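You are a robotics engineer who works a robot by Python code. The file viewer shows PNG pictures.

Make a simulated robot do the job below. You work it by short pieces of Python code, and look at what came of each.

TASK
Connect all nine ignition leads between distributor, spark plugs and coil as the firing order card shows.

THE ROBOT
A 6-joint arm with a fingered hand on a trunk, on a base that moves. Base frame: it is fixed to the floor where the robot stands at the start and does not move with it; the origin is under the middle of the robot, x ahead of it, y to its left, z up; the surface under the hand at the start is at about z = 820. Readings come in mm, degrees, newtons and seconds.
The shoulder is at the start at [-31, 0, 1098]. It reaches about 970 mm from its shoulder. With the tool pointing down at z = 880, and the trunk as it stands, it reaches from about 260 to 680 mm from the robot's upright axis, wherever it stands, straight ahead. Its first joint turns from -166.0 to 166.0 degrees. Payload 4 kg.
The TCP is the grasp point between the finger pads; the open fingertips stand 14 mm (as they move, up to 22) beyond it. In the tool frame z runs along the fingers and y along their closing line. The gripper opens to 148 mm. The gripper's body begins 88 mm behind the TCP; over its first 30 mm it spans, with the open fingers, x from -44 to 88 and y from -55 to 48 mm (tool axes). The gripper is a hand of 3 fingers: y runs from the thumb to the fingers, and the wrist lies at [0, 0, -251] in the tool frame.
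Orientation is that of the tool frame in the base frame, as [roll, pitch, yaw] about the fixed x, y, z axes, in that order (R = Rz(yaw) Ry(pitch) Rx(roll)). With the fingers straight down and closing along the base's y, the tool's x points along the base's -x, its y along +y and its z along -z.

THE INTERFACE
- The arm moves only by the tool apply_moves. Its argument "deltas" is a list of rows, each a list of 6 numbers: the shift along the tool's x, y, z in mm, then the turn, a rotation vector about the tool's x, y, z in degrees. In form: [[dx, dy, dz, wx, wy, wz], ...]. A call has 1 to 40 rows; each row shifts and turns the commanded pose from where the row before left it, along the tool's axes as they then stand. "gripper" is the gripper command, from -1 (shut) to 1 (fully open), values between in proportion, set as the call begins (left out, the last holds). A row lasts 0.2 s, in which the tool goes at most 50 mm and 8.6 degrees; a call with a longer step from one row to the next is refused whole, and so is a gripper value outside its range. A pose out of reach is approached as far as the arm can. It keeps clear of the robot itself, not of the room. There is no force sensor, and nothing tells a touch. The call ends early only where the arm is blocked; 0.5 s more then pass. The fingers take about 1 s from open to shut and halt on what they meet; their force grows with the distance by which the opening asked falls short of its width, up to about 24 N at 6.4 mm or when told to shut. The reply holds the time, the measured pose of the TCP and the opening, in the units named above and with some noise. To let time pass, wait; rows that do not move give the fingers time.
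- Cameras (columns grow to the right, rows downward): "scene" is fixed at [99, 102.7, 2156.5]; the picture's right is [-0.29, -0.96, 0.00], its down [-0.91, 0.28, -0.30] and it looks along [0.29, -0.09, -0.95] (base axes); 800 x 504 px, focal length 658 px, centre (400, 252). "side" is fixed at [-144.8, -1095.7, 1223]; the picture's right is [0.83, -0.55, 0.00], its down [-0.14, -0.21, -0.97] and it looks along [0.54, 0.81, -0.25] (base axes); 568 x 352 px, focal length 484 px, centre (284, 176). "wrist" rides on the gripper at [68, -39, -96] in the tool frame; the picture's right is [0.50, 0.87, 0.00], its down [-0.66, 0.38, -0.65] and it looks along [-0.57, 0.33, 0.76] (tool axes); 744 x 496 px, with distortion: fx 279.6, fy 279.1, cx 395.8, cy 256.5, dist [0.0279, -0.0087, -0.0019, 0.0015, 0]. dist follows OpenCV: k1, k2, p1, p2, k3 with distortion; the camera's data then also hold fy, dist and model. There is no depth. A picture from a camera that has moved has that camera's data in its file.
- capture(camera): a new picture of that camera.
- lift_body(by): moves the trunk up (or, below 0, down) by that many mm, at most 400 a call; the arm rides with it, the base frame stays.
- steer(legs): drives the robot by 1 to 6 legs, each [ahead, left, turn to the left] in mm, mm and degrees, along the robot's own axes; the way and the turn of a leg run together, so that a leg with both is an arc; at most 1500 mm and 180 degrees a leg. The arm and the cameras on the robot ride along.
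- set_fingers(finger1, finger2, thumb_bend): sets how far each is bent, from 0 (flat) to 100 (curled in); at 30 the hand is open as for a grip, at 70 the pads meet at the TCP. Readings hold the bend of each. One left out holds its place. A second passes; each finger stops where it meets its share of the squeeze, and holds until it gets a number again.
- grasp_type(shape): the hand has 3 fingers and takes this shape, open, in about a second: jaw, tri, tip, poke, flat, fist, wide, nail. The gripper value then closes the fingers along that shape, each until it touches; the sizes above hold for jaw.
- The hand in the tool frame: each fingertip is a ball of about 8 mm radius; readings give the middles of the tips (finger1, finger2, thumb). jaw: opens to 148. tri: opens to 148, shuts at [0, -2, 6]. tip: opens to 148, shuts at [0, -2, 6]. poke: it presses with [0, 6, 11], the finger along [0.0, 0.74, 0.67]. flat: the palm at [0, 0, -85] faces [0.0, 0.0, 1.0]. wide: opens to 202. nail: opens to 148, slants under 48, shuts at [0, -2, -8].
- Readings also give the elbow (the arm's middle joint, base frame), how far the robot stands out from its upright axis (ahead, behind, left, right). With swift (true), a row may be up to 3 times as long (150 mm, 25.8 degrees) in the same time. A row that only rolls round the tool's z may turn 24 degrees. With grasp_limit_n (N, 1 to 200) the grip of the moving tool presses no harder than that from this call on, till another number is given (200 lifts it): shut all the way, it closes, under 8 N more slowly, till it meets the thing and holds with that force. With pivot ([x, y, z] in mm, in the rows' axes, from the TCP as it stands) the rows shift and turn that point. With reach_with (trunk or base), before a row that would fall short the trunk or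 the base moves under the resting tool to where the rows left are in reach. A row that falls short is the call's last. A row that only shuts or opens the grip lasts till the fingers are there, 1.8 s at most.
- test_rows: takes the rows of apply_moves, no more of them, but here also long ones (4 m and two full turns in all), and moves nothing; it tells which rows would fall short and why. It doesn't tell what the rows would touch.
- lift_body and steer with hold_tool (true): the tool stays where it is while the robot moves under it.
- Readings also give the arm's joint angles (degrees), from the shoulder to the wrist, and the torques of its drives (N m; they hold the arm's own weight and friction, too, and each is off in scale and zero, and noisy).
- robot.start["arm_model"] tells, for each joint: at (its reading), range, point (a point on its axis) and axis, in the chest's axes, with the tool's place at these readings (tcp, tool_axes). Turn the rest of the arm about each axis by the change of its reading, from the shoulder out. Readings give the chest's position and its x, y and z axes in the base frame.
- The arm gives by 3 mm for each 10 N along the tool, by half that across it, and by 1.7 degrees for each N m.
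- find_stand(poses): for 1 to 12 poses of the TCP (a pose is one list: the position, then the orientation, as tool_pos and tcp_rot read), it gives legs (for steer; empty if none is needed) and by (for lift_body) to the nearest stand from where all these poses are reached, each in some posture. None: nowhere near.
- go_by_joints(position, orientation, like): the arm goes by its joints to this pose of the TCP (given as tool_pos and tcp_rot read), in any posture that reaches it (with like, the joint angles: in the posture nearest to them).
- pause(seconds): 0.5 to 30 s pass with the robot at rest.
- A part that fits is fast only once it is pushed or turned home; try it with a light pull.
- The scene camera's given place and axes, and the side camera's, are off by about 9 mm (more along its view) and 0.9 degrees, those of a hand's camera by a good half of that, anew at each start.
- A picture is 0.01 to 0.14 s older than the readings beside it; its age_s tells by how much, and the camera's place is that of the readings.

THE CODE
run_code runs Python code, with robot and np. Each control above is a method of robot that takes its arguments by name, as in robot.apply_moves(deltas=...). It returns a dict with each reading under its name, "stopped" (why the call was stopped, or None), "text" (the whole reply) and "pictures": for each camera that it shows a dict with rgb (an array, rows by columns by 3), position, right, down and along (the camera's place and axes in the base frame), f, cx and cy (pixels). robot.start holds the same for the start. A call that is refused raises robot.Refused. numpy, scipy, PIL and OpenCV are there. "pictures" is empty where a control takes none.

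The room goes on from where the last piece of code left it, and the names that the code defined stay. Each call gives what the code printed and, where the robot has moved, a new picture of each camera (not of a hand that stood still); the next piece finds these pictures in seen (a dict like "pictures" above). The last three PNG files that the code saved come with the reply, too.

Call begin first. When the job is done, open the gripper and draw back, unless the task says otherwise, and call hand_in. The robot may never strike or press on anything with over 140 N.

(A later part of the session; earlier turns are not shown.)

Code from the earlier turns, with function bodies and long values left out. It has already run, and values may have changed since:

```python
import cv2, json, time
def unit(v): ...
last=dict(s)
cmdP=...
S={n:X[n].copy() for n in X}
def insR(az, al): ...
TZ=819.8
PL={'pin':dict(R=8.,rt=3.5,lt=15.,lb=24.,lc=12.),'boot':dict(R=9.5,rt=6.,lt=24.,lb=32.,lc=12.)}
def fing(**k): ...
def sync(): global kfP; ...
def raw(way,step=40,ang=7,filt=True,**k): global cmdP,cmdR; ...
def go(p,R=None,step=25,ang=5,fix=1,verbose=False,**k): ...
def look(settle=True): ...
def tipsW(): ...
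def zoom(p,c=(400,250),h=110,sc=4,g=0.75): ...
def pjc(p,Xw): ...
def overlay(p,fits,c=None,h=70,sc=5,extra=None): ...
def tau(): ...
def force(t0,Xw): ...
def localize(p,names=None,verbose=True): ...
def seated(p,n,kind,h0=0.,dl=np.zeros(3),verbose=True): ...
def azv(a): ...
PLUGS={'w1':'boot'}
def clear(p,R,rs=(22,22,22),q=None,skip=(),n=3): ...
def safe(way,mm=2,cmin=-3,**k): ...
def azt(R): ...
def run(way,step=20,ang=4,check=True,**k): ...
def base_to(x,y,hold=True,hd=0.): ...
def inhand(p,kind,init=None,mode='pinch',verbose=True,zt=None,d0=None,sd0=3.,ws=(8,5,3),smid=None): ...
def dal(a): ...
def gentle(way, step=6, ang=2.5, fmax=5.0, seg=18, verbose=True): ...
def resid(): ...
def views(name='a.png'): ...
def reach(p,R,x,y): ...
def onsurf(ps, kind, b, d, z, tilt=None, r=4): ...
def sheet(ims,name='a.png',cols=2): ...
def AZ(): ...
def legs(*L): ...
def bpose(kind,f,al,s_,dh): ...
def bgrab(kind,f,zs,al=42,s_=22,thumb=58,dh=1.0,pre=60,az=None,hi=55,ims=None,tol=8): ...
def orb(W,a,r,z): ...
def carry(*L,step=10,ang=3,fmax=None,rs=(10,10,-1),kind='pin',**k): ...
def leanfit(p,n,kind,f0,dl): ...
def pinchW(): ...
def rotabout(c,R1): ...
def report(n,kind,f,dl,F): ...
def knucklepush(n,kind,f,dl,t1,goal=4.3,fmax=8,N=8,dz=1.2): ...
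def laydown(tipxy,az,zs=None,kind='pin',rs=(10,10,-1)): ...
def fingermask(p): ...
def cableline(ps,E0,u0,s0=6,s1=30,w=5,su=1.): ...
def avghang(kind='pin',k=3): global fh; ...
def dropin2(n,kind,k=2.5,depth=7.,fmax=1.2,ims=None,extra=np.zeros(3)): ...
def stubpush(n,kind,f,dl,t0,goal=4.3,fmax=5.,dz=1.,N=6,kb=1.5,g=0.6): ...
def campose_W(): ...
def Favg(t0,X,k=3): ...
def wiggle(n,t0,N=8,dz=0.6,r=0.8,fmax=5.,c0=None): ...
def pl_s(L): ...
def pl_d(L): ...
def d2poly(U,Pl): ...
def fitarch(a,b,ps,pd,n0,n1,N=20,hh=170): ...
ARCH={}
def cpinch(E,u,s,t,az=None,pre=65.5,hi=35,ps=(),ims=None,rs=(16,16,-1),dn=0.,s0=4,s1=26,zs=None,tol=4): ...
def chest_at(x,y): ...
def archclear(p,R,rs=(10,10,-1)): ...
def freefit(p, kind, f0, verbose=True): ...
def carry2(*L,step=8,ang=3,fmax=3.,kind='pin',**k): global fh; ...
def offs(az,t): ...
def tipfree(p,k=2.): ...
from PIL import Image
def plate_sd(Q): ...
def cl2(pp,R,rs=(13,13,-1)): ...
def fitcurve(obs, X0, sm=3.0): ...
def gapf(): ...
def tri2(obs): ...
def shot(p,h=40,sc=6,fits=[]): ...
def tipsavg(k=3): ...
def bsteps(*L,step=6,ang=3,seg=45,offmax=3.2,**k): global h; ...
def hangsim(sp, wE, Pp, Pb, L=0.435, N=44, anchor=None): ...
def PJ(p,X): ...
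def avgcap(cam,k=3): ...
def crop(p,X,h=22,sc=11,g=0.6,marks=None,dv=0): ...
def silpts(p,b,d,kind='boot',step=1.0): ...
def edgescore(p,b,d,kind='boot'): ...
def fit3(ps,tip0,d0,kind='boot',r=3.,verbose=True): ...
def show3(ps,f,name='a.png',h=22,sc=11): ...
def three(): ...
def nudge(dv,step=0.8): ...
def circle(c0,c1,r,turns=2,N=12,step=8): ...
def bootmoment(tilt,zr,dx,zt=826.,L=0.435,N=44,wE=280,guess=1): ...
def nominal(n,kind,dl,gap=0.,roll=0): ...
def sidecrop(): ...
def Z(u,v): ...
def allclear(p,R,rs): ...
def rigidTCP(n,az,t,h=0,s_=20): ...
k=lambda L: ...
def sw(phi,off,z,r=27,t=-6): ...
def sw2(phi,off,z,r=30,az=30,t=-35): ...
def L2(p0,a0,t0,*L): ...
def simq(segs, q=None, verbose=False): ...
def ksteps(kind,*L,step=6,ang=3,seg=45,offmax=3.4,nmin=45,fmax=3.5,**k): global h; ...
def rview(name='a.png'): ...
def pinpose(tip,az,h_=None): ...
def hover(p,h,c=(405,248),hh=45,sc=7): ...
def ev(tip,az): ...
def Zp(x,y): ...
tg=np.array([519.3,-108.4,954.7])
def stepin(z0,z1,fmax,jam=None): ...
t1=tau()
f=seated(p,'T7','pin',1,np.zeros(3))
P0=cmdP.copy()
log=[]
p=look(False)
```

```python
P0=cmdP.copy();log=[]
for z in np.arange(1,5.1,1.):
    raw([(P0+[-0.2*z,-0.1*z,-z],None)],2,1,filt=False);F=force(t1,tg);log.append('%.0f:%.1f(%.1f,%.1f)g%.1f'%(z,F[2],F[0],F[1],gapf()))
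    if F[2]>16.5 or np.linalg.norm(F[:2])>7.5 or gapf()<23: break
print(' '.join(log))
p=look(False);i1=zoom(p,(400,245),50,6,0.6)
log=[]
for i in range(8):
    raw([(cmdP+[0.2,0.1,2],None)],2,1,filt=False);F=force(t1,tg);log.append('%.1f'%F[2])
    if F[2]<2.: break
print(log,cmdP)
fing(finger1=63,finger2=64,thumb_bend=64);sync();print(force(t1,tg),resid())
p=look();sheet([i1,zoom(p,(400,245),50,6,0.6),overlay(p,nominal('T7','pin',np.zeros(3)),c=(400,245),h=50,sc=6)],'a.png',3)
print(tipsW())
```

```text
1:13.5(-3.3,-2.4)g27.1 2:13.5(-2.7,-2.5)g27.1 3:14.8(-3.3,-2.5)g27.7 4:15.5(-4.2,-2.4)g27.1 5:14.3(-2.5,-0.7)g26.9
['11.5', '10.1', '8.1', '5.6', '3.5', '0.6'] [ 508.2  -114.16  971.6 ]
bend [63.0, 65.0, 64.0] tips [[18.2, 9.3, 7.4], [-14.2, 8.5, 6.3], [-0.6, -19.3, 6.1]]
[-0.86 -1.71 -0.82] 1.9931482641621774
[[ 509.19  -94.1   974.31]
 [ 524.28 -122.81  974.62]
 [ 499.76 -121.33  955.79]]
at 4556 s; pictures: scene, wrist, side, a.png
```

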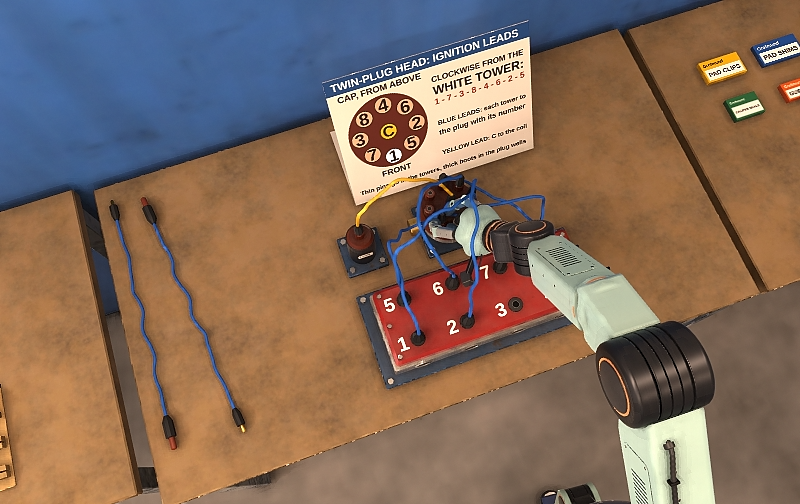

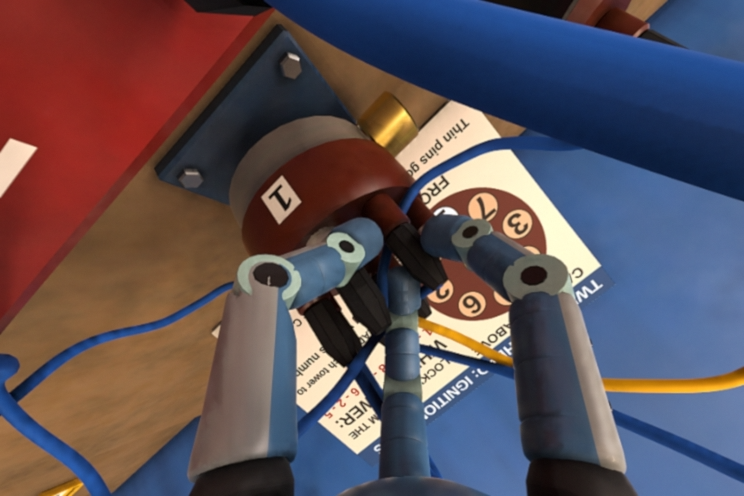

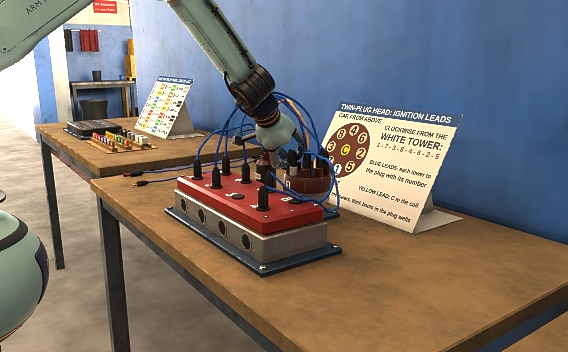

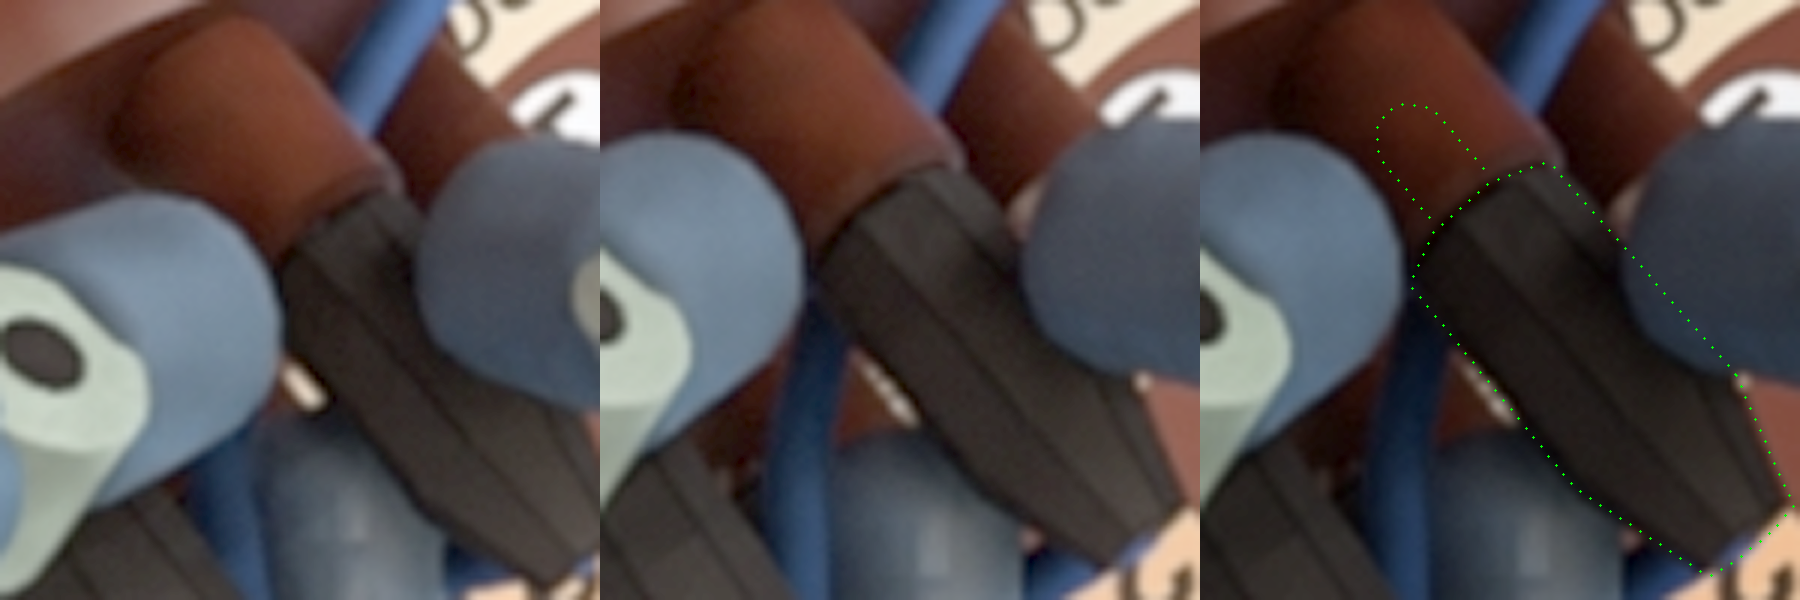

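```python
PLUGS['T7']='pin'
way=legs(((507,-113,993),211,44),((494,-106,998),216,44),((481,-113,1006),222,44),((469,-128,1017),225,44),((457,-160,1028),223,44),((440,-195,1042),220,44))
print(safe(way,rs=(19,19,19),skip=('plug T7',),cmin=-6))
ok=gentle(way,step=4,seg=9,fmax=4);print(ok,cmdP)
p=look();dl=localize(p)
Image.fromarray(overlay(p,[nominal(n,'pin',dl) for n in ('T7','T1','T5')],c=(400,190),h=80,sc=6)).save('b.png')
a,b=rview()
```

```text
{'q': [12.0, 30.0, 0.0, 105.0, 76.0, 35.0, -114.0], 'margin': 42.1, 'err': 0.0, 'jump': 6.2, 'clear': [(7.1, 'plug T1', 'finger'), (14.0, 'plug TC', 'finger'), (16.9, 'towers', 'finger')]}
felt [0.8, 0.4, 3.5, 2.6, 0.4, 0.8, 0.5, 0.8, 0.9, 0.7, 0.5, 0.9, 0.8, 0.5, 0.3, 0.5, 1.1, 0.6, 0.7]
True [ 440.67 -194.54 1042.51]
rings [('w8', [-0.2, -0.8])] -> true minus believed [ 0.33  0.63 -0.17]
at 4573 s; pictures: scene, wrist, side, b.png, a.png
```

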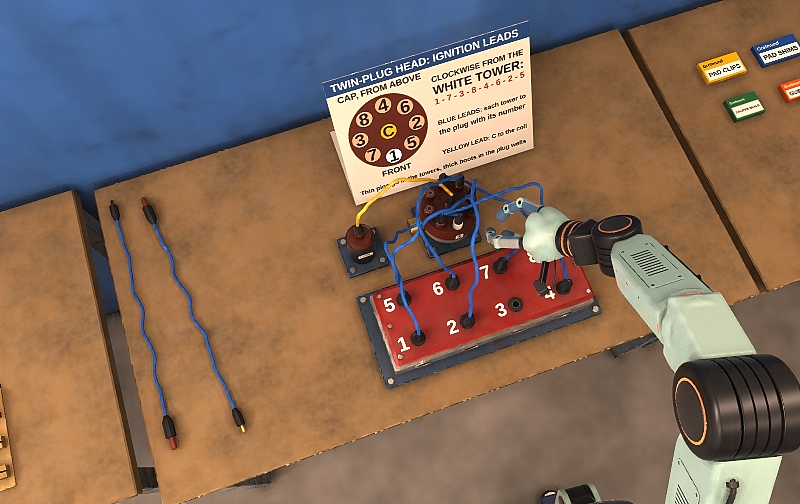

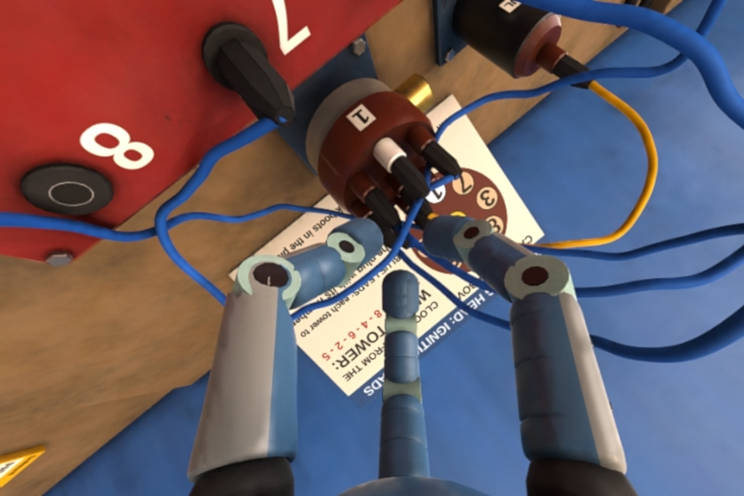

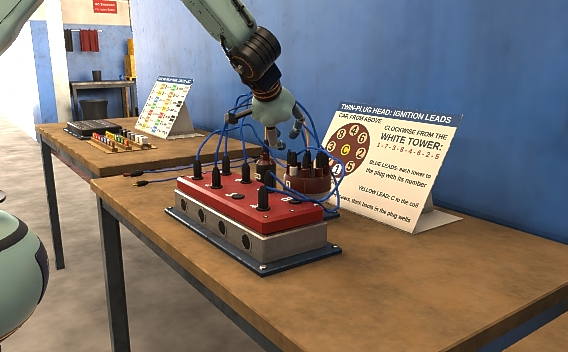

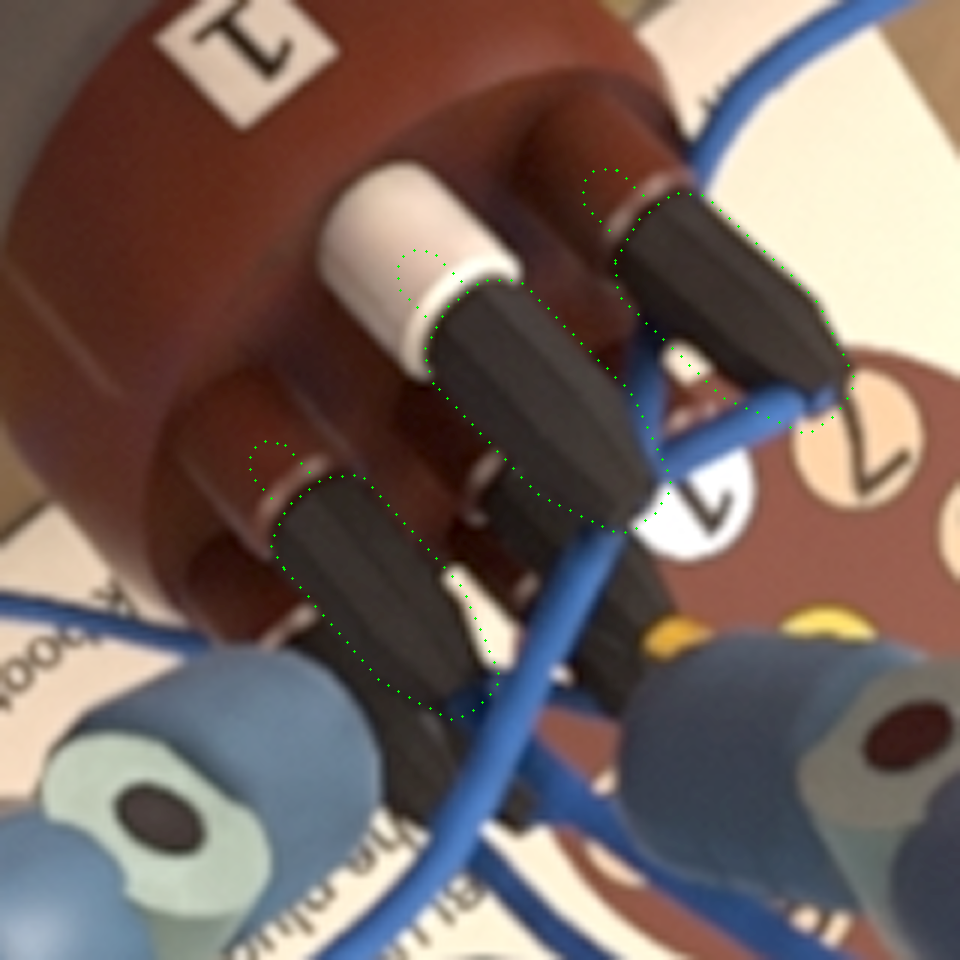

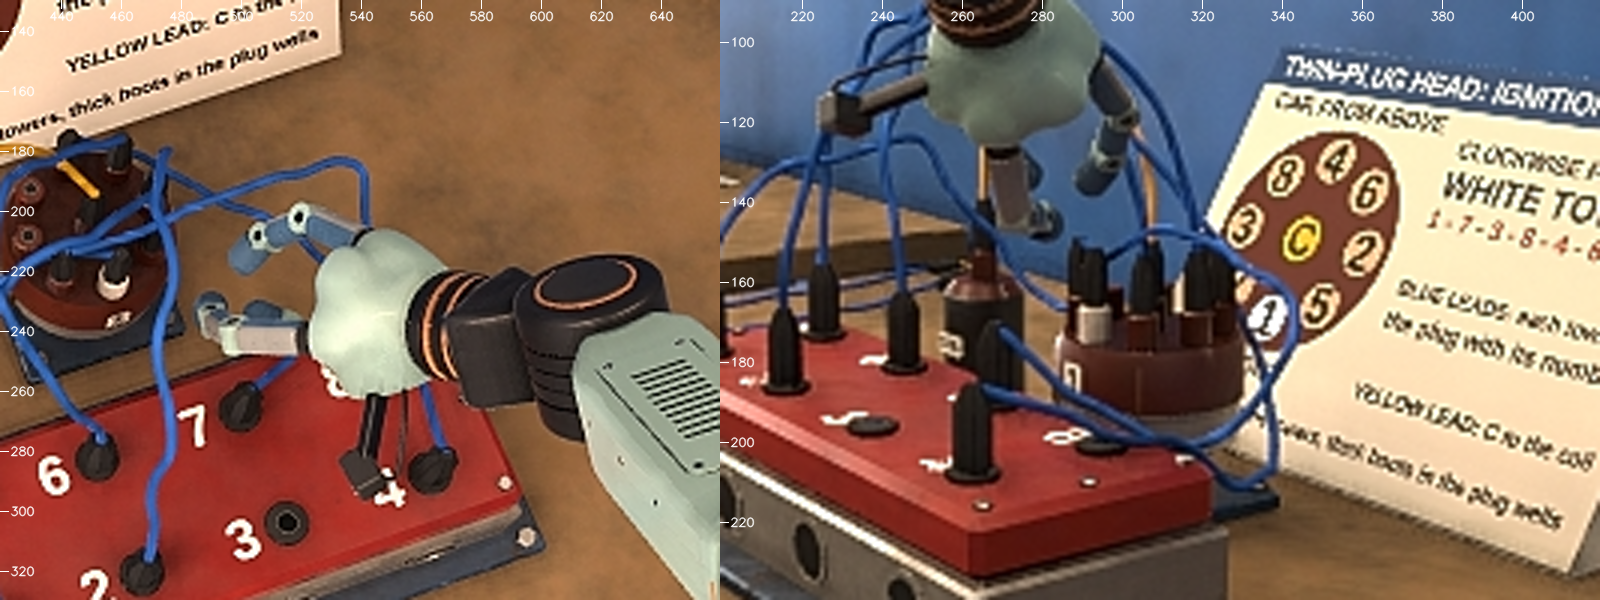

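```python
way=legs(((405,-240,1085),220,40),((380,-290,1160),220,25))
print(safe(way,rs=(19,19,19)));print(gentle(way,step=8,seg=25,fmax=3))
fing(finger1=45,finger2=45,thumb_bend=45)
pA=look()
way=legs(((430,-400,1130),250,25))
print(safe(way,rs=(40,40,40)));print(gentle(way,step=12,seg=40,fmax=3))
pB=look()
a,b=views('a.png')
sheet([pA['rgb'],pB['rgb']],'b.png',2)
```

```text
{'q': [18.0, 18.0, 0.0, 94.0, 28.0, 54.0, -73.0], 'margin': 40.7, 'err': 0.0, 'jump': 10.1, 'clear': [(56.7, 'plug w7', 'finger'), (87.5, 'plug w4', 'finger'), (91.7, 'plug T5', 'finger')]}
felt [0.7, 0.8, 0.5, 0.8, 0.4, 0.6, 0.9]
True
bend [45.0, 46.0, 45.0] tips [[46.2, 26.1, 5.3], [-45.8, 27.0, 5.8], [0.0, -54.4, 6.2]]
{'q': [28.0, 43.0, 0.0, 56.0, 27.0, 82.0, -103.0], 'margin': 33.5, 'err': 0.0, 'jump': 8.6, 'clear': [(152.8, 'plug w4', 'finger'), (186.2, 'plug w7', 'finger'), (192.9, 'head', 'finger')]}
felt [0.7, 0.6, 0.3, 0.4]
True
at 4587 s; pictures: scene, wrist, side, a.png, b.png
```

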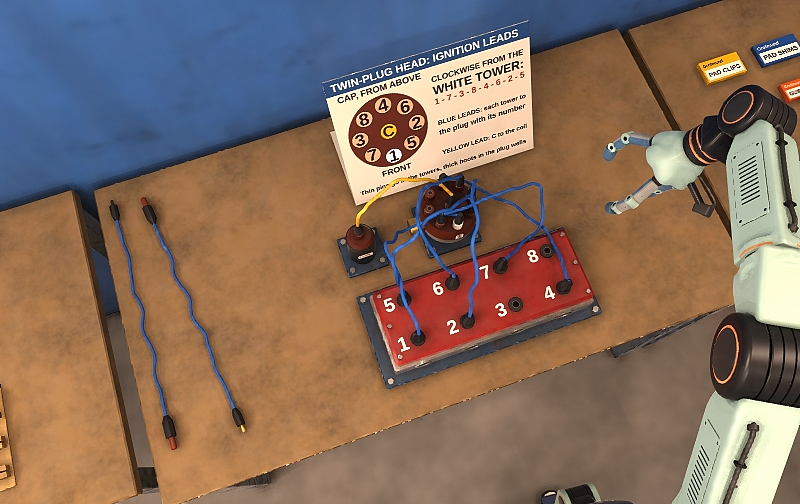

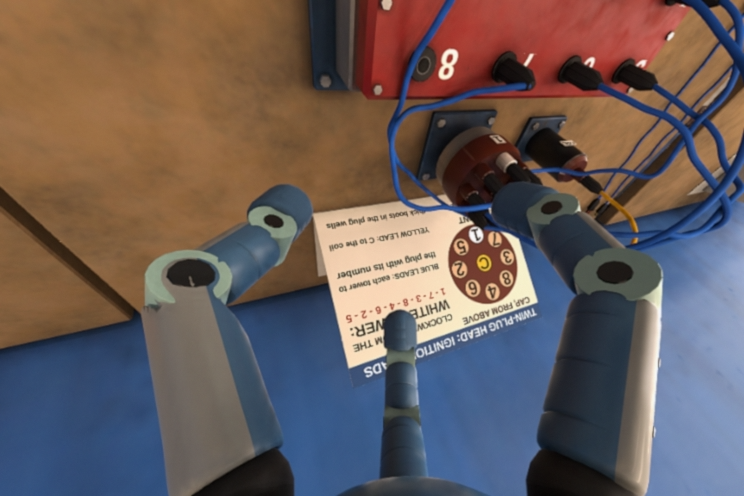

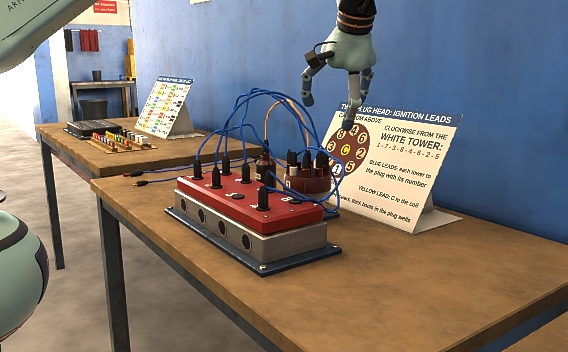

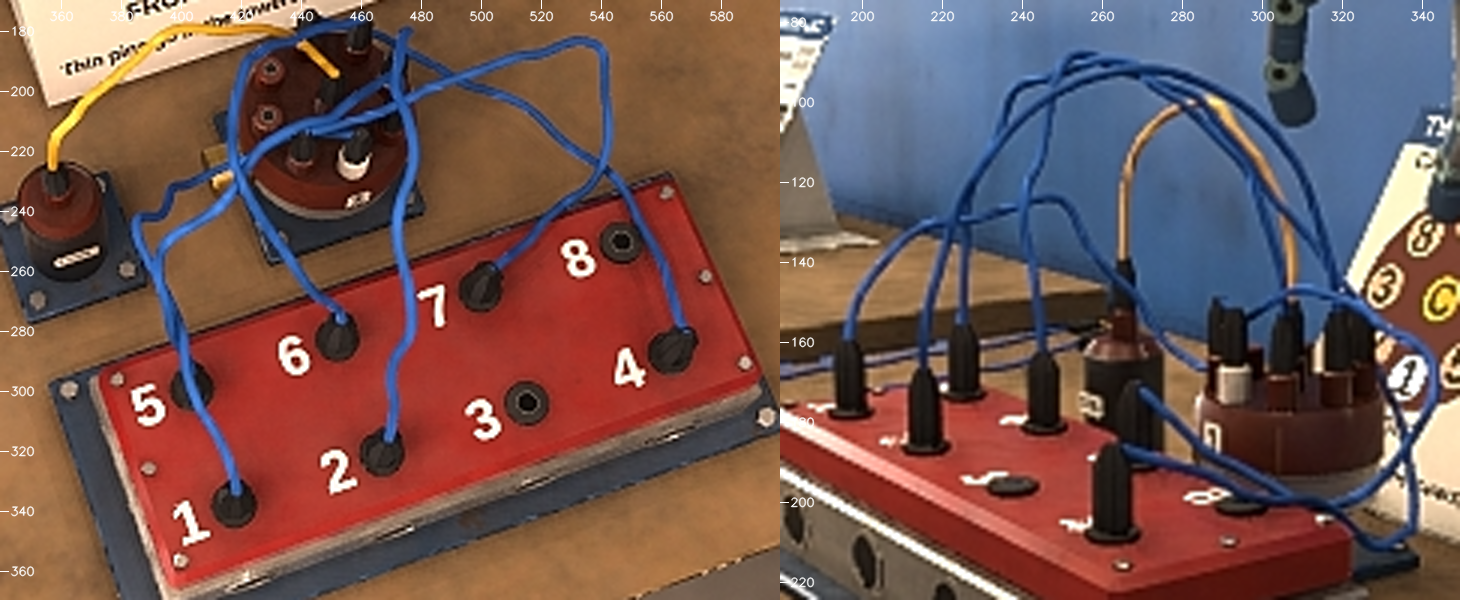

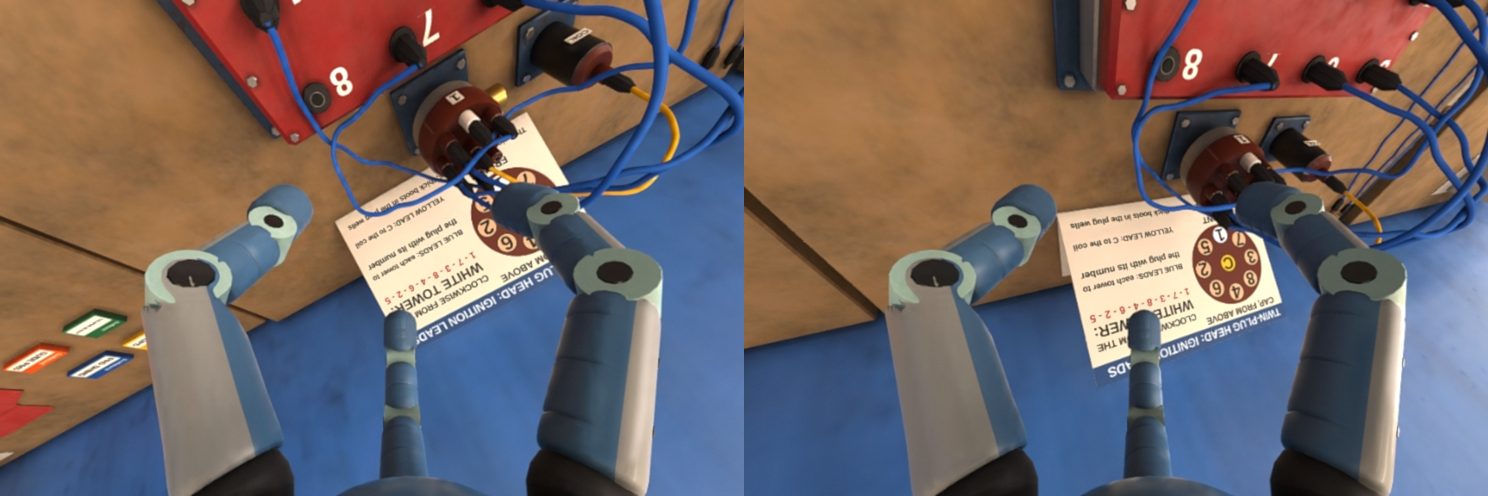

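```python
sc_=lambda L:[(340+x/3,170+y/3) for x,y in L];sd_=lambda L:[(180+(x-780)/4,75+y/4) for x,y in L]
D_obs={'6':([(342,318),(310,285),(270,235),(245,185),(233,140),(238,85),(262,50),(300,30),(340,22),(360,22)],[(1043,350),(1035,280),(1028,215),(1035,175),(1052,130),(1060,85),(1075,57),(1100,55),(1140,70),(1190,105),(1240,150),(1290,215),(1325,265),(1350,305)]),
'5':([(190,375),(178,330),(160,285),(163,255),(190,232),(220,210),(245,165),(275,138),(320,120),(360,95),(395,78)],[(962,320),(960,260),(965,205),(995,150),(1003,100),(1015,82),(1055,73),(1100,62),(1140,78),(1190,115),(1240,170),(1270,250),(1282,310)]),
'2':([(388,438),(393,370),(408,330),(405,280),(398,225),(412,170),(410,120),(398,80),(400,40)],[(926,365),(935,280),(960,210),(1000,140),(1050,95),(1100,72),(1150,68),(1210,85),(1270,130),(1310,190),(1335,260),(1338,310)]),
'7':([(500,265),(530,243),(555,215),(590,195),(605,160),(605,100),(603,55),(585,42),(540,52),(490,68),(430,92),(380,112),(340,130),(305,135)],[(1145,390),(1175,425),(1220,460),(1270,487),(1320,503),(1360,495),(1405,455),(1432,400),(1430,355),(1395,325),(1350,300),(1310,290),(1275,295),(1240,315),(1215,305)]),
'1':([(237,490),(228,450),(200,405),(175,340),(155,280),(137,235),(140,218),(165,212),(175,188),(215,175),(250,160)],[(850,335),(860,290),(885,245),(920,220),(960,222),(1000,212),(1045,200),(1070,215),(1095,255),(1130,295),(1160,335),(1180,358),(1200,366)]),
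'Y':([(55,165),(58,130),(85,100),(120,70),(160,38),(200,28),(260,32),(300,42),(335,75)],[(1125,258),(1125,190),(1140,145),(1175,112),(1210,98),(1235,135),(1275,190),(1290,250),(1293,300)])}
ARCH['7']=np.array([(404,-194,969),(425,-225,950),(445,-255,930),(470,-285,915),(495,-305,920),(520,-320,945),(528,-305,975),(527,-275,990),(525,-245,1000),(520,-210,1005),(515,-175,1003),(514,-140,993),(519,-108,991)],float)
def resamp(X,n):
    s=np.r_[0,np.cumsum(np.linalg.norm(np.diff(X,axis=0),axis=1))];return np.array([np.interp(np.linspace(0,s[-1],n),s,X[:,i]) for i in range(3)]).T
for k_,(us,ud) in D_obs.items():
    X=fitcurve([(a,sc_(us),1.),(b,sd_(ud),1.)],resamp(ARCH[k_],16));ARCH[k_]=X
    print(k_,np.linalg.norm(np.diff(X,axis=0),axis=1).sum().round(),X.round(0).astype(int).tolist())
im1=pA['rgb'].copy();im2=pB['rgb'].copy()
for X in ARCH.values():
    for im,p_ in ((im1,pA),(im2,pB)):
        for u in pjc(p_,resamp(X,40)):
            if np.abs(u).max()<2000: cv2.circle(im,(int(u[0]),int(u[1])),1,(0,255,0),-1)
Image.fromarray(cv2.resize(np.vstack([im1[:260,220:],im2[:260,220:]]),None,fx=2.2,fy=2.2,interpolation=cv2.INTER_CUBIC)).save('a.png')
```

```text
6 437.0 [[400, -95, 969], [403, -85, 997], [406, -75, 1024], [411, -65, 1051], [421, -55, 1077], [435, -47, 1102], [451, -41, 1125], [474, -41, 1141], [498, -49, 1128], [519, -61, 1112], [536, -76, 1094], [550, -92, 1074], [560, -109, 1053], [569, -127, 1031], [576, -147, 1010], [582, -166, 989]]
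5 435.0 [[394, 7, 969], [398, 10, 997], [404, 12, 1025], [412, 15, 1053], [421, 17, 1080], [430, 11, 1106], [439, -12, 1122], [452, -36, 1130], [465, -61, 1135], [475, -87, 1126], [485, -111, 1113], [495, -133, 1096], [506, -149, 1075], [514, -160, 1049], [519, -166, 1021], [522, -171, 992]]
2 441.0 [[320, -97, 969], [326, -97, 998], [334, -98, 1027], [343, -102, 1055], [355, -107, 1081], [373, -111, 1104], [396, -117, 1122], [421, -127, 1135], [448, -136, 1138], [475, -143, 1131], [500, -151, 1118], [520, -159, 1099], [537, -167, 1075], [547, -174, 1049], [553, -179, 1020], [555, -183, 991]]
7 448.0 [[403, -195, 969], [413, -218, 952], [424, -242, 937], [436, -266, 925], [450, -291, 916], [471, -311, 920], [493, -317, 938], [513, -320, 961], [527, -308, 983], [524, -283, 1000], [521, -255, 1009], [517, -226, 1013], [515, -196, 1009], [514, -167, 1001], [514, -137, 994], [517, -108, 988]]
1 423.0 [[315, 1, 970], [328, 4, 995], [344, 9, 1018], [367, 13, 1033], [394, 15, 1036], [422, 16, 1037], [450, 17, 1038], [477, 16, 1032], [491, 4, 1011], [502, -10, 989], [513, -27, 969], [521, -48, 951], [527, -71, 939], [523, -95, 954], [516, -117, 971], [508, -139, 989]]
Y 321.0 [[544, 51, 991], [544, 50, 1012], [544, 47, 1034], [545, 40, 1054], [546, 27, 1071], [549, 11, 1086], [553, -6, 1098], [557, -24, 1108], [560, -43, 1101], [561, -61, 1089], [562, -77, 1075], [563, -93, 1061], [563, -107, 1045], [561, -119, 1027], [557, -130, 1009], [552, -139, 990]]
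at 4587 s; pictures: a.png
```

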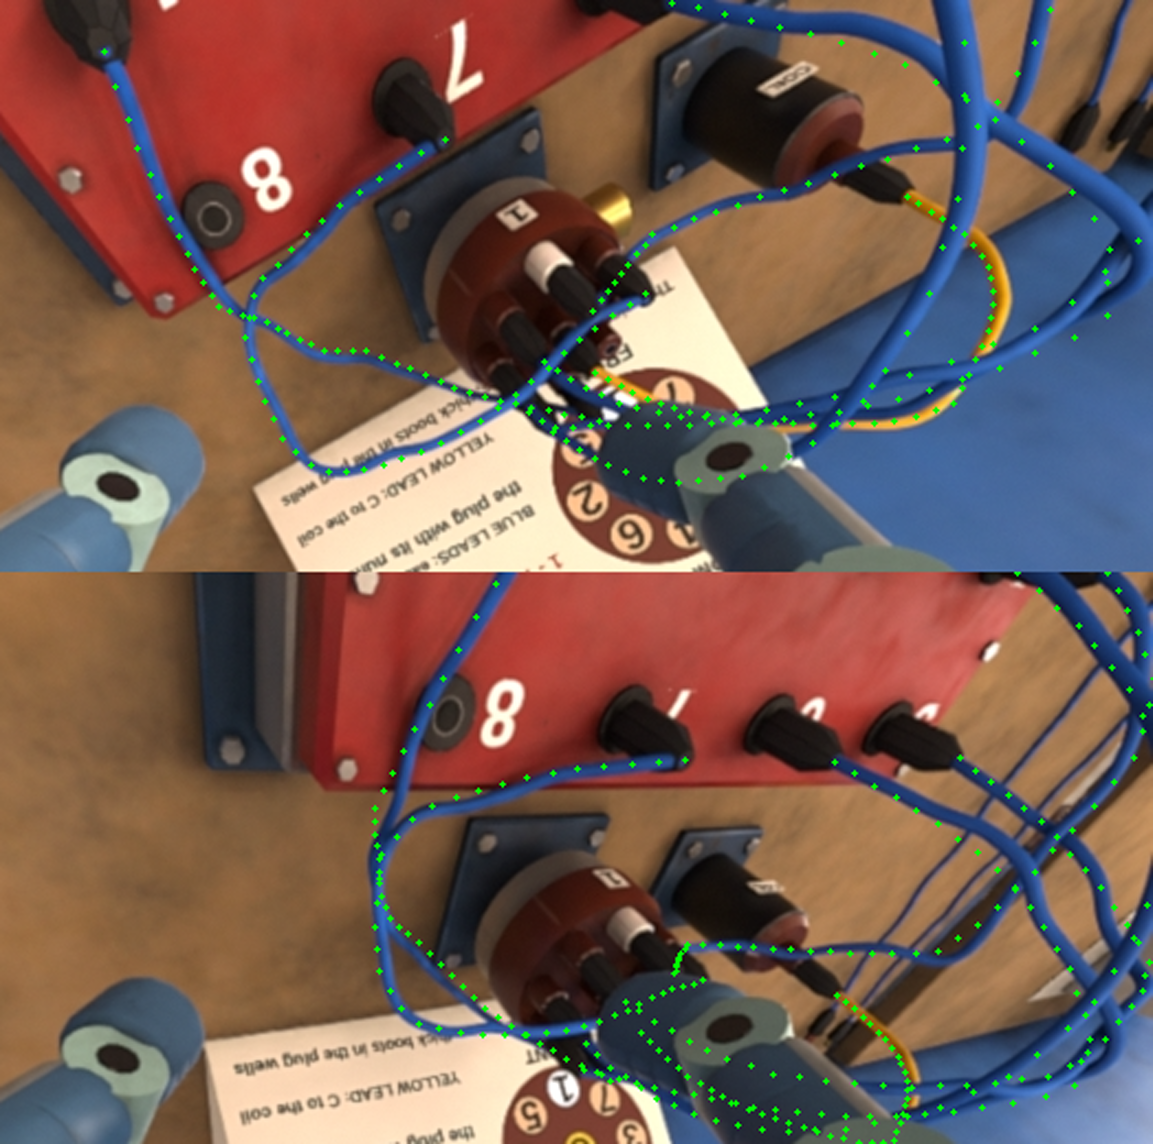

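```python
ARCH['1'][-4:-1]=[(529,-72,941),(531,-98,953),(524,-120,971)]
def allclear2(p,R,rs,th=8):
    d=allclear(p,R,rs);return ' '.join('%s:%s'%(k,v) for k,v in d.items() if int(''.join(c for c in v.split('f')[0] if c in '-0123456789'))<th)
def rT(n,az,t,depth,s_=20):
    R=insR(az,t);return S[n]+[0,0,PL['pin']['lt']-depth+s_]-R@np.array([0,6.,8.5]),R
for n,azs in (('T8',range(20,141,10)),('T3',range(50,251,10))):
    if n=='T3': PLUGS['T8']='pin'
    for az in azs:
        row=[]
        for t in (35,48):
            p_,R=rT(n,az,t,14);c=clear(p_,R,(16,16,13),None,(),1)[0];row.append('%-42s %5.1f %s/%s'%(allclear2(p_,R,(16,16,13)),*c))
        print(n,az,' | '.join('%-66s'%r for r in row))
PLUGS.pop('T8')
```

```text
T8 20 4:-3f1                                      -9.2 plug T4/finger    | 4:-3f1                                      -7.0 plug T4/finger   
T8 30 4:-1f1                                      -6.4 plug T4/finger    | 4:1f1                                       -2.1 plug T4/finger   
T8 40 4:2f1                                       -1.8 plug T4/finger    | 4:6f1                                        1.6 towers/finger    
T8 50 4:6f1                                        3.2 plug T4/finger    |                                              1.6 towers/finger    
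T8 60                                              5.9 plug T4/finger    |                                              1.6 towers/finger    
T8 70 Y:1f2                                        6.0 towers/finger     |                                              1.6 towers/finger    
T8 80 Y:-5f2                                       6.0 towers/finger     |                                              1.6 towers/finger    
T8 90 Y:-11palm                                    6.0 towers/finger     | Y:-5palm                                     1.6 towers/finger    
T8 100 6:5f2 Y:-28palm                              6.0 towers/finger     | Y:-26palm                                    1.6 towers/finger    
T8 110 6:-2f2 Y:-33palm                             6.0 towers/finger     | Y:-27palm                                    1.6 towers/finger    
T8 120 6:-7f2 Y:-16palm                             6.0 towers/finger     | Y:-7palm                                     1.6 towers/finger    
T8 130 6:-8palm Y:-7f1                              2.7 plug TC/finger    | 5:1palm Y:-4cam                             -1.9 plug K/cam       
T8 140 6:-25palm 5:-5palm Y:-8cam                  -0.6 plug TC/finger    | 6:0palm 5:-27palm Y:-10cam                  -6.9 plug K/cam       
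T3 50 Y:1f2                                       -5.2 plug T8/finger    |                                             -9.6 plug T8/finger   
T3 60 Y:1f2                                       -8.8 plug T8/finger    |                                             -9.0 plug T8/finger   
T3 70 Y:-9palm                                    -8.2 plug T8/finger    | Y:5palm                                     -4.6 plug T8/finger   
T3 80 Y:-23palm                                   -4.1 plug T8/finger    | Y:-15palm                                    0.5 plug T8/finger   
T3 90 Y:-31palm                                    0.8 plug T8/finger    | Y:-33palm                                    1.6 towers/finger    
T3 100 Y:-19palm 7:4f2                             -1.9 plug T7/finger    | Y:-20palm 7:7f2                              1.6 towers/finger    
T3 110 Y:-3palm 1:6th 7:2f2                        -6.5 plug T7/finger    | Y:-2cam 1:-1th 7:3f2                        -2.3 plug T7/finger   
T3 120 Y:-18cam 1:1th 7:1f2                        -9.2 plug T7/finger    | Y:-15cam 1:-13th 7:0f2                      -9.8 plug K/cam       
T3 130 6:-4palm 5:-5palm Y:-21cam 1:7th 7:2f2      -7.2 plug T7/finger    | 5:-14palm Y:-16cam 1:-7th 7:-1f2           -12.0 plug K/cam       
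T3 140 6:-19palm 5:-25palm Y:2cam 7:4f2            -3.2 plug T7/finger    | 6:6palm 5:-29palm 1:2cam 7:0f2              -7.6 plug T7/finger   
T3 150 6:-34palm 5:-38palm 1:-3cam 7:7f2            1.3 plug T7/finger    | 6:-11palm 5:-14palm 1:-16cam 7:3f2          -4.9 plug T7/finger   
T3 160 6:-24palm 5:-22palm 1:-21cam                 6.0 towers/finger     | 6:-26palm 5:6palm 1:-9cam 7:6f2              0.5 plug T7/finger   
T3 170 6:-6palm 5:-8palm Y:6f2 1:-14cam             2.8 plug T7/finger    | 2:5palm 6:-19palm 1:1th                      1.6 towers/finger    
T3 180 2:-7palm 5:-7palm Y:1f2 1:2th               -2.3 plug T7/finger    | 2:-23palm 6:-1palm Y:6f2 1:-1th             -2.2 plug T7/finger   
T3 190 2:-23palm 6:-5cam 5:-11f2 Y:-4f2 1:0th      -7.6 plug T7/finger    | 2:-34palm 6:-6cam Y:1f2 1:-3th              -7.9 plug T7/finger   
T3 200 2:-34palm 6:-11cam 5:-19f2 Y:-7f2 1:-2th 7:7th -13.4 plug T7/finger | 2:-10palm 6:-11cam 5:-1f2 Y:-4f2 1:-5th    -13.6 plug T7/finger   
T3 210 2:-24palm 6:-15cam 5:-22f2 Y:-8f2 1:-5th 7:6th -13.1 plug T7/finger | 6:-21cam 5:-11f2 Y:-7f2 1:-9th             -13.4 plug T7/finger   
T3 220 2:-13palm 6:-7f2 5:-27palm Y:-3f2 1:-9th 7:5th  -8.4 plug T1/finger | 6:2f2 5:-18f2 Y:-7f2 1:-8th                 -8.5 plug T1/finger   
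T3 230 2:-17f2 6:-8f2 5:-33palm Y:3f2 1:-7th 7:2th -11.5 plug T1/finger   | 2:-4f2 6:-5f2 5:-14f2 Y:-2f2 1:-4th        -13.0 plug T1/finger   
T3 240 2:-20palm 6:-4f2 5:-27palm Y:7f2 1:-1th 7:-7th  -4.3 plug T8/finger | 2:-16f2 6:-9f2 5:-15palm Y:4f2 1:1th 7:-1th  -4.1 plug T5/finger  
T3 250 2:-30palm 6:1f2 5:-22f1 1:5th 7:-4th       -10.8 plug T5/finger    | 2:-22f2 6:-3f2 5:-16f1 1:5th 7:-11th       -15.2 plug T5/finger
at 4587 s; pictures: none, as the robot has not moved
```

```python
way=legs(((300,-300,1250),188,0))
print(safe(way,rs=(40,40,40)));run(way,step=30,ang=6,check=False)
fing(finger1=61,finger2=61,thumb_bend=58)
fL=dict(b=np.array([270,377,TZ+7.5]),d=azv(188));pp,Rp=bpose('pin',fL,44,21,1.6)
for bx,by in ((-170,200),(-100,200),(-170,350),(-100,350),(-100,100),(-40,150)):
    print(bx,by,reach(pp,Rp,bx,by))
base_to(-150,250,hold=False)
print(cmdP,last['joint angles'])
```

```text
{'q': [12.0, 12.0, 0.0, 83.0, 1.0, 81.0, -20.0], 'margin': 33.8, 'err': 0.0, 'jump': 10.4, 'clear': [(176.5, 'plug w4', 'finger'), (202.5, 'head', 'finger'), (218.6, 'plug w7', 'finger')]}
bend [61.0, 61.0, 57.0] tips [[22.4, 13.3, 6.2], [-21.5, 11.7, 6.3], [1.1, -32.0, 5.1]]
-170 200 (15, [-17.0, 78.0, 0.0, 44.0, 6.0, 100.0, 8.0])
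-100 200 (31, [-19.0, 66.0, 0.0, 71.0, 7.0, 84.0, 8.0])
-170 350 (23, [-5.0, 71.0, 0.0, 58.0, -2.0, 92.0, -2.0])
-100 350 (36, [-5.0, 62.0, 0.0, 80.0, -2.0, 79.0, -1.0])
-100 100 (24, [-28.0, 73.0, 0.0, 56.0, 13.0, 91.0, 16.0])
-40 150 (38, [-26.0, 63.0, 0.0, 81.0, 12.0, 77.0, 11.0])
base [-154.4, 244.6, 1.0] None []
[ 319.27  159.12 1250.58] [11.3, 12.2, 0.0, 82.8, 0.8, 81.1, -19.2]
at 4596 s; pictures: scene, wrist, side
```

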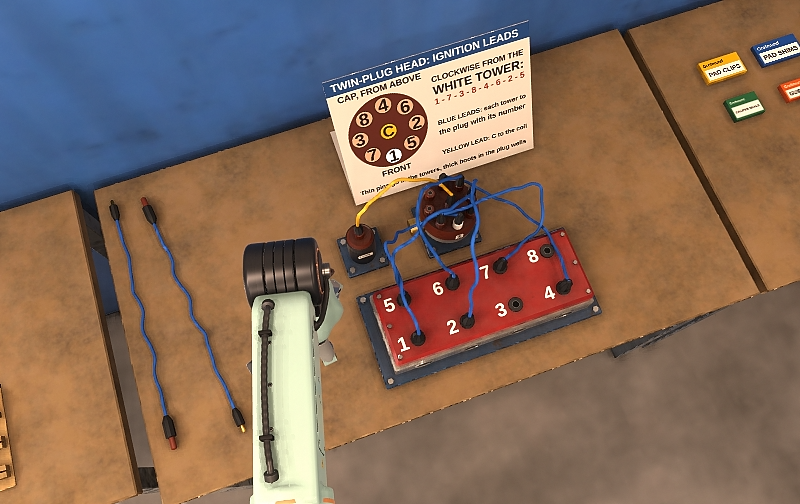

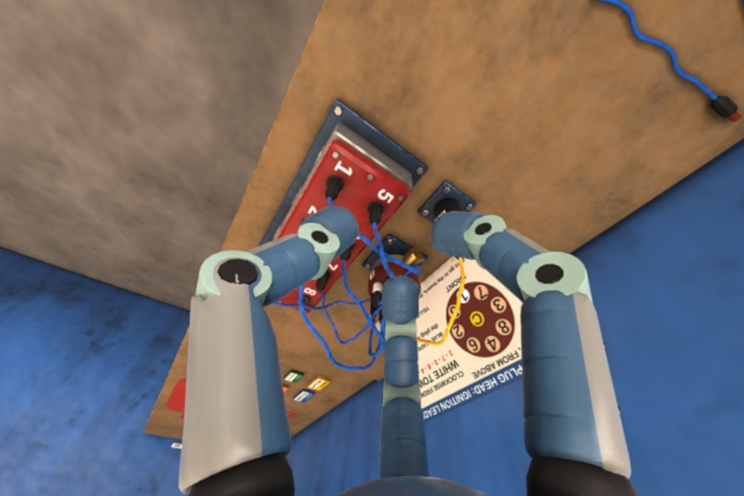

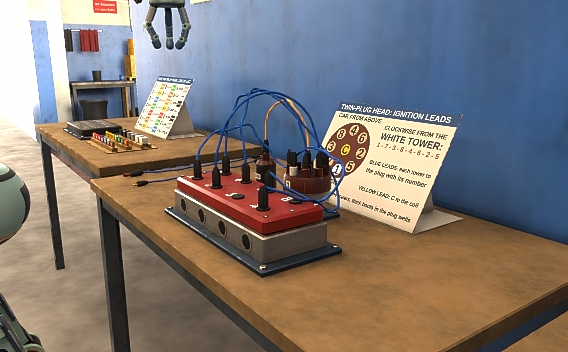

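```python
base_to(-95,230)
way=legs(((290,370,1000),188,-10),((285,375,925),188,-15));print(safe(way,rs=(26,26,31)));run(way,check=False);go(cmdP+0,None,fix=1);pA=look()
fA=onsurf([pA],'pin',fL['b'],fL['d'],TZ,None,r=6)
pp,Rp=bpose('pin',fA,44,21,1.6);daz=azt(Rp)[0]
way=legs((pp+[0,0,50],daz,-46));print(safe(way,rs=(26,26,31)));run(way,step=12,ang=3,check=False);go(pp+[0,0,48],None,fix=1);pB=look()
fL=onsurf([pA,pB],'pin',fA['b'],fA['d'],TZ,None,r=2)
sheet([overlay(pA,fL,h=55,sc=5),overlay(pB,fL,h=55,sc=5)],'a.png',2)
```

```text
base [-92.7, 229.5, 0.0] None []
{'q': [-19.0, 34.0, 0.0, 110.0, 2.0, 47.0, 10.0], 'margin': 34.4, 'err': 0.0, 'jump': 3.7, 'clear': [(88.0, 'table', 'finger'), (259.4, 'head', 'finger'), (263.2, 'plug w1', 'finger')]}
fit [269.61 376.89 824.64] [-0.97 -0.2  -0.1 ] az -168.3 tilt -5.9 roll 5 103 117 0.28
{'q': [-18.0, 59.0, 0.0, 78.0, 4.0, 85.0, 5.0], 'margin': 29.9, 'err': 0.0, 'jump': 9.7, 'clear': [(47.9, 'table', 'finger'), (255.7, 'head', 'finger'), (289.2, 'coil', 'finger')]}
fit [269.52 376.79 824.51] [-0.97 -0.2  -0.1 ] az -168.3 tilt -5.5 roll -13 144 242 0.31
at 4609 s; pictures: scene, wrist, side, a.png
```

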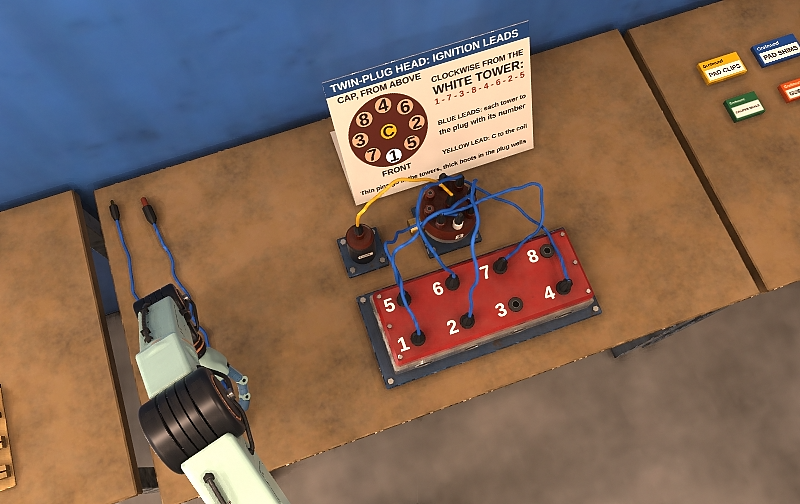

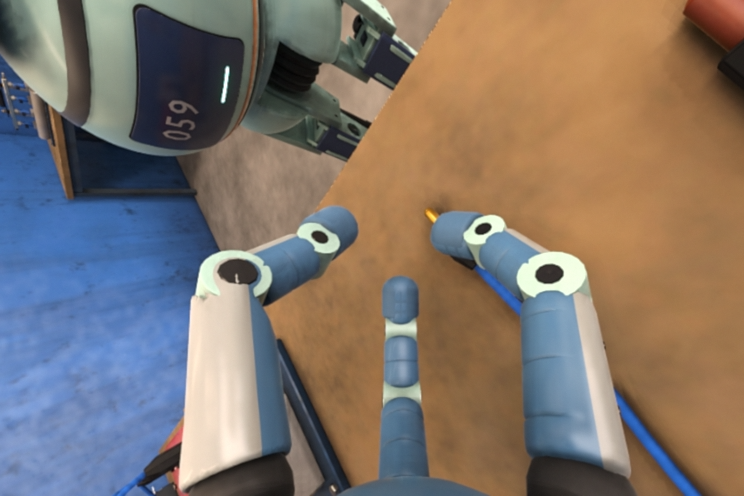

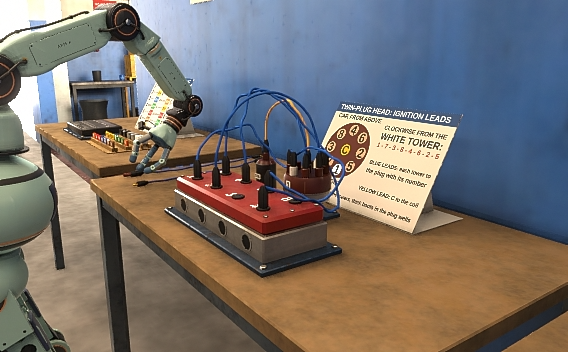

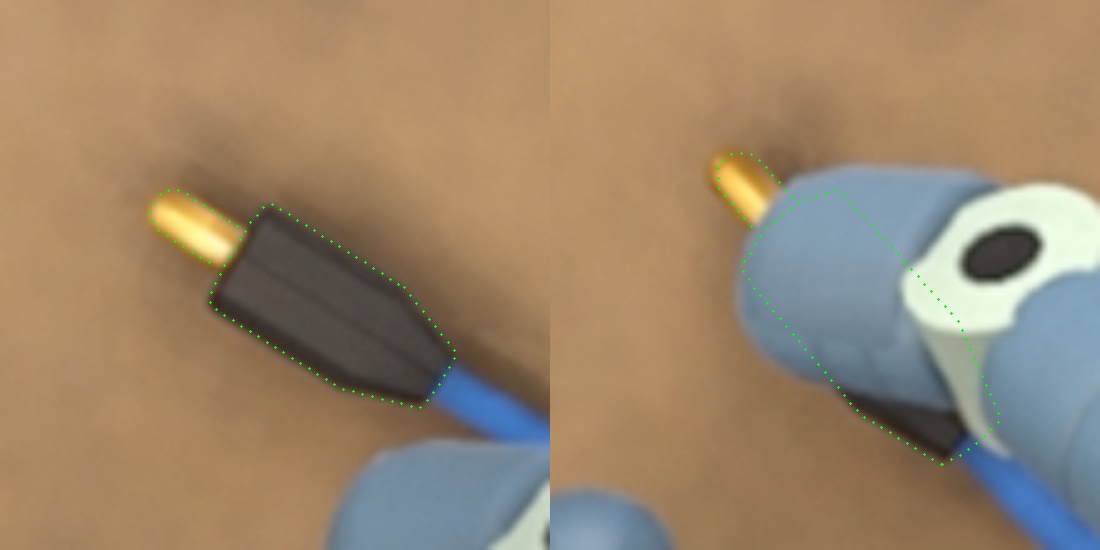

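```python
fL=onsurf([pA],'pin',fL['b']+[0,0,2.5],azv(191),TZ,0,r=2);fL['d']=unit(fL['d']*[1,1,0]);fL['b'][2]=TZ+7.4
ims=[]
g=bgrab('pin',fL,TZ,al=43,s_=21,dh=1.3,pre=62,az=191,hi=30,ims=ims)
p=look(False);ims.append(overlay(p,g,c=(410,255),h=70,sc=4))
go(cmdP+[0,0,6],None,step=2,fix=0);go(cmdP+[0,0,10],None,step=3,fix=0)
p=look();h=inhand(p,'pin',mode='two',d0=dal(42),sd0=10,smid=21);h=inhand(p,'pin',mode='two',init=h);ims.append(hover(p,h,hh=40))
sheet(ims,'a.png',3)
```

```text
fit [269.27 377.27 825.96] [-0.98 -0.19 -0.05] az -169.3 tilt -2.7 roll 6 102 118 0.29
bend [62.0, 62.0, 57.0] tips [[20.2, 10.4, 6.8], [-18.8, 10.7, 5.5], [1.1, -32.0, 5.1]]
{'q': [-18.0, 65.0, 0.0, 74.0, 4.0, 84.0, 5.0], 'margin': 29.9, 'err': 0.0, 'jump': 3.0, 'clear': [(1.0, 'table', 'finger'), (246.9, 'head', 'finger'), (281.7, 'coil', 'finger')]}
fit [268.51 377.53 826.18] [-0.98 -0.19 -0.04] az -168.9 tilt -2.2 roll 13 92 147 0.28
down True [-0.4   0.31  2.35] left 0.0
bend [66.0, 64.0, 57.0] tips [[10.9, 5.9, 9.8], [-17.0, 7.9, 8.0], [1.1, -32.0, 5.1]]
gap 28.0 height [ 8.36  8.13 39.29]
in hand: tip [ -7.35 -15.02  35.14] al 42.7 yaw -6.9 s 20.9 off [ 0.5 -1.  -0.8] n 101 153 rms 0.23 tipd [14.4, 13.2, 33.6] | W [253.54 366.7  842.39] [-0.95 -0.31 -0.  ]
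in hand: tip [ -7.26 -15.05  34.97] al 42.6 yaw -6.8 s 20.8 off [ 0.5 -0.9 -0.7] n 101 152 rms 0.23 tipd [14.3, 13.3, 33.5] | W [253.63 366.8  842.52] [-0.95 -0.31 -0.  ]
at 4623 s; pictures: scene, wrist, side, a.png
```

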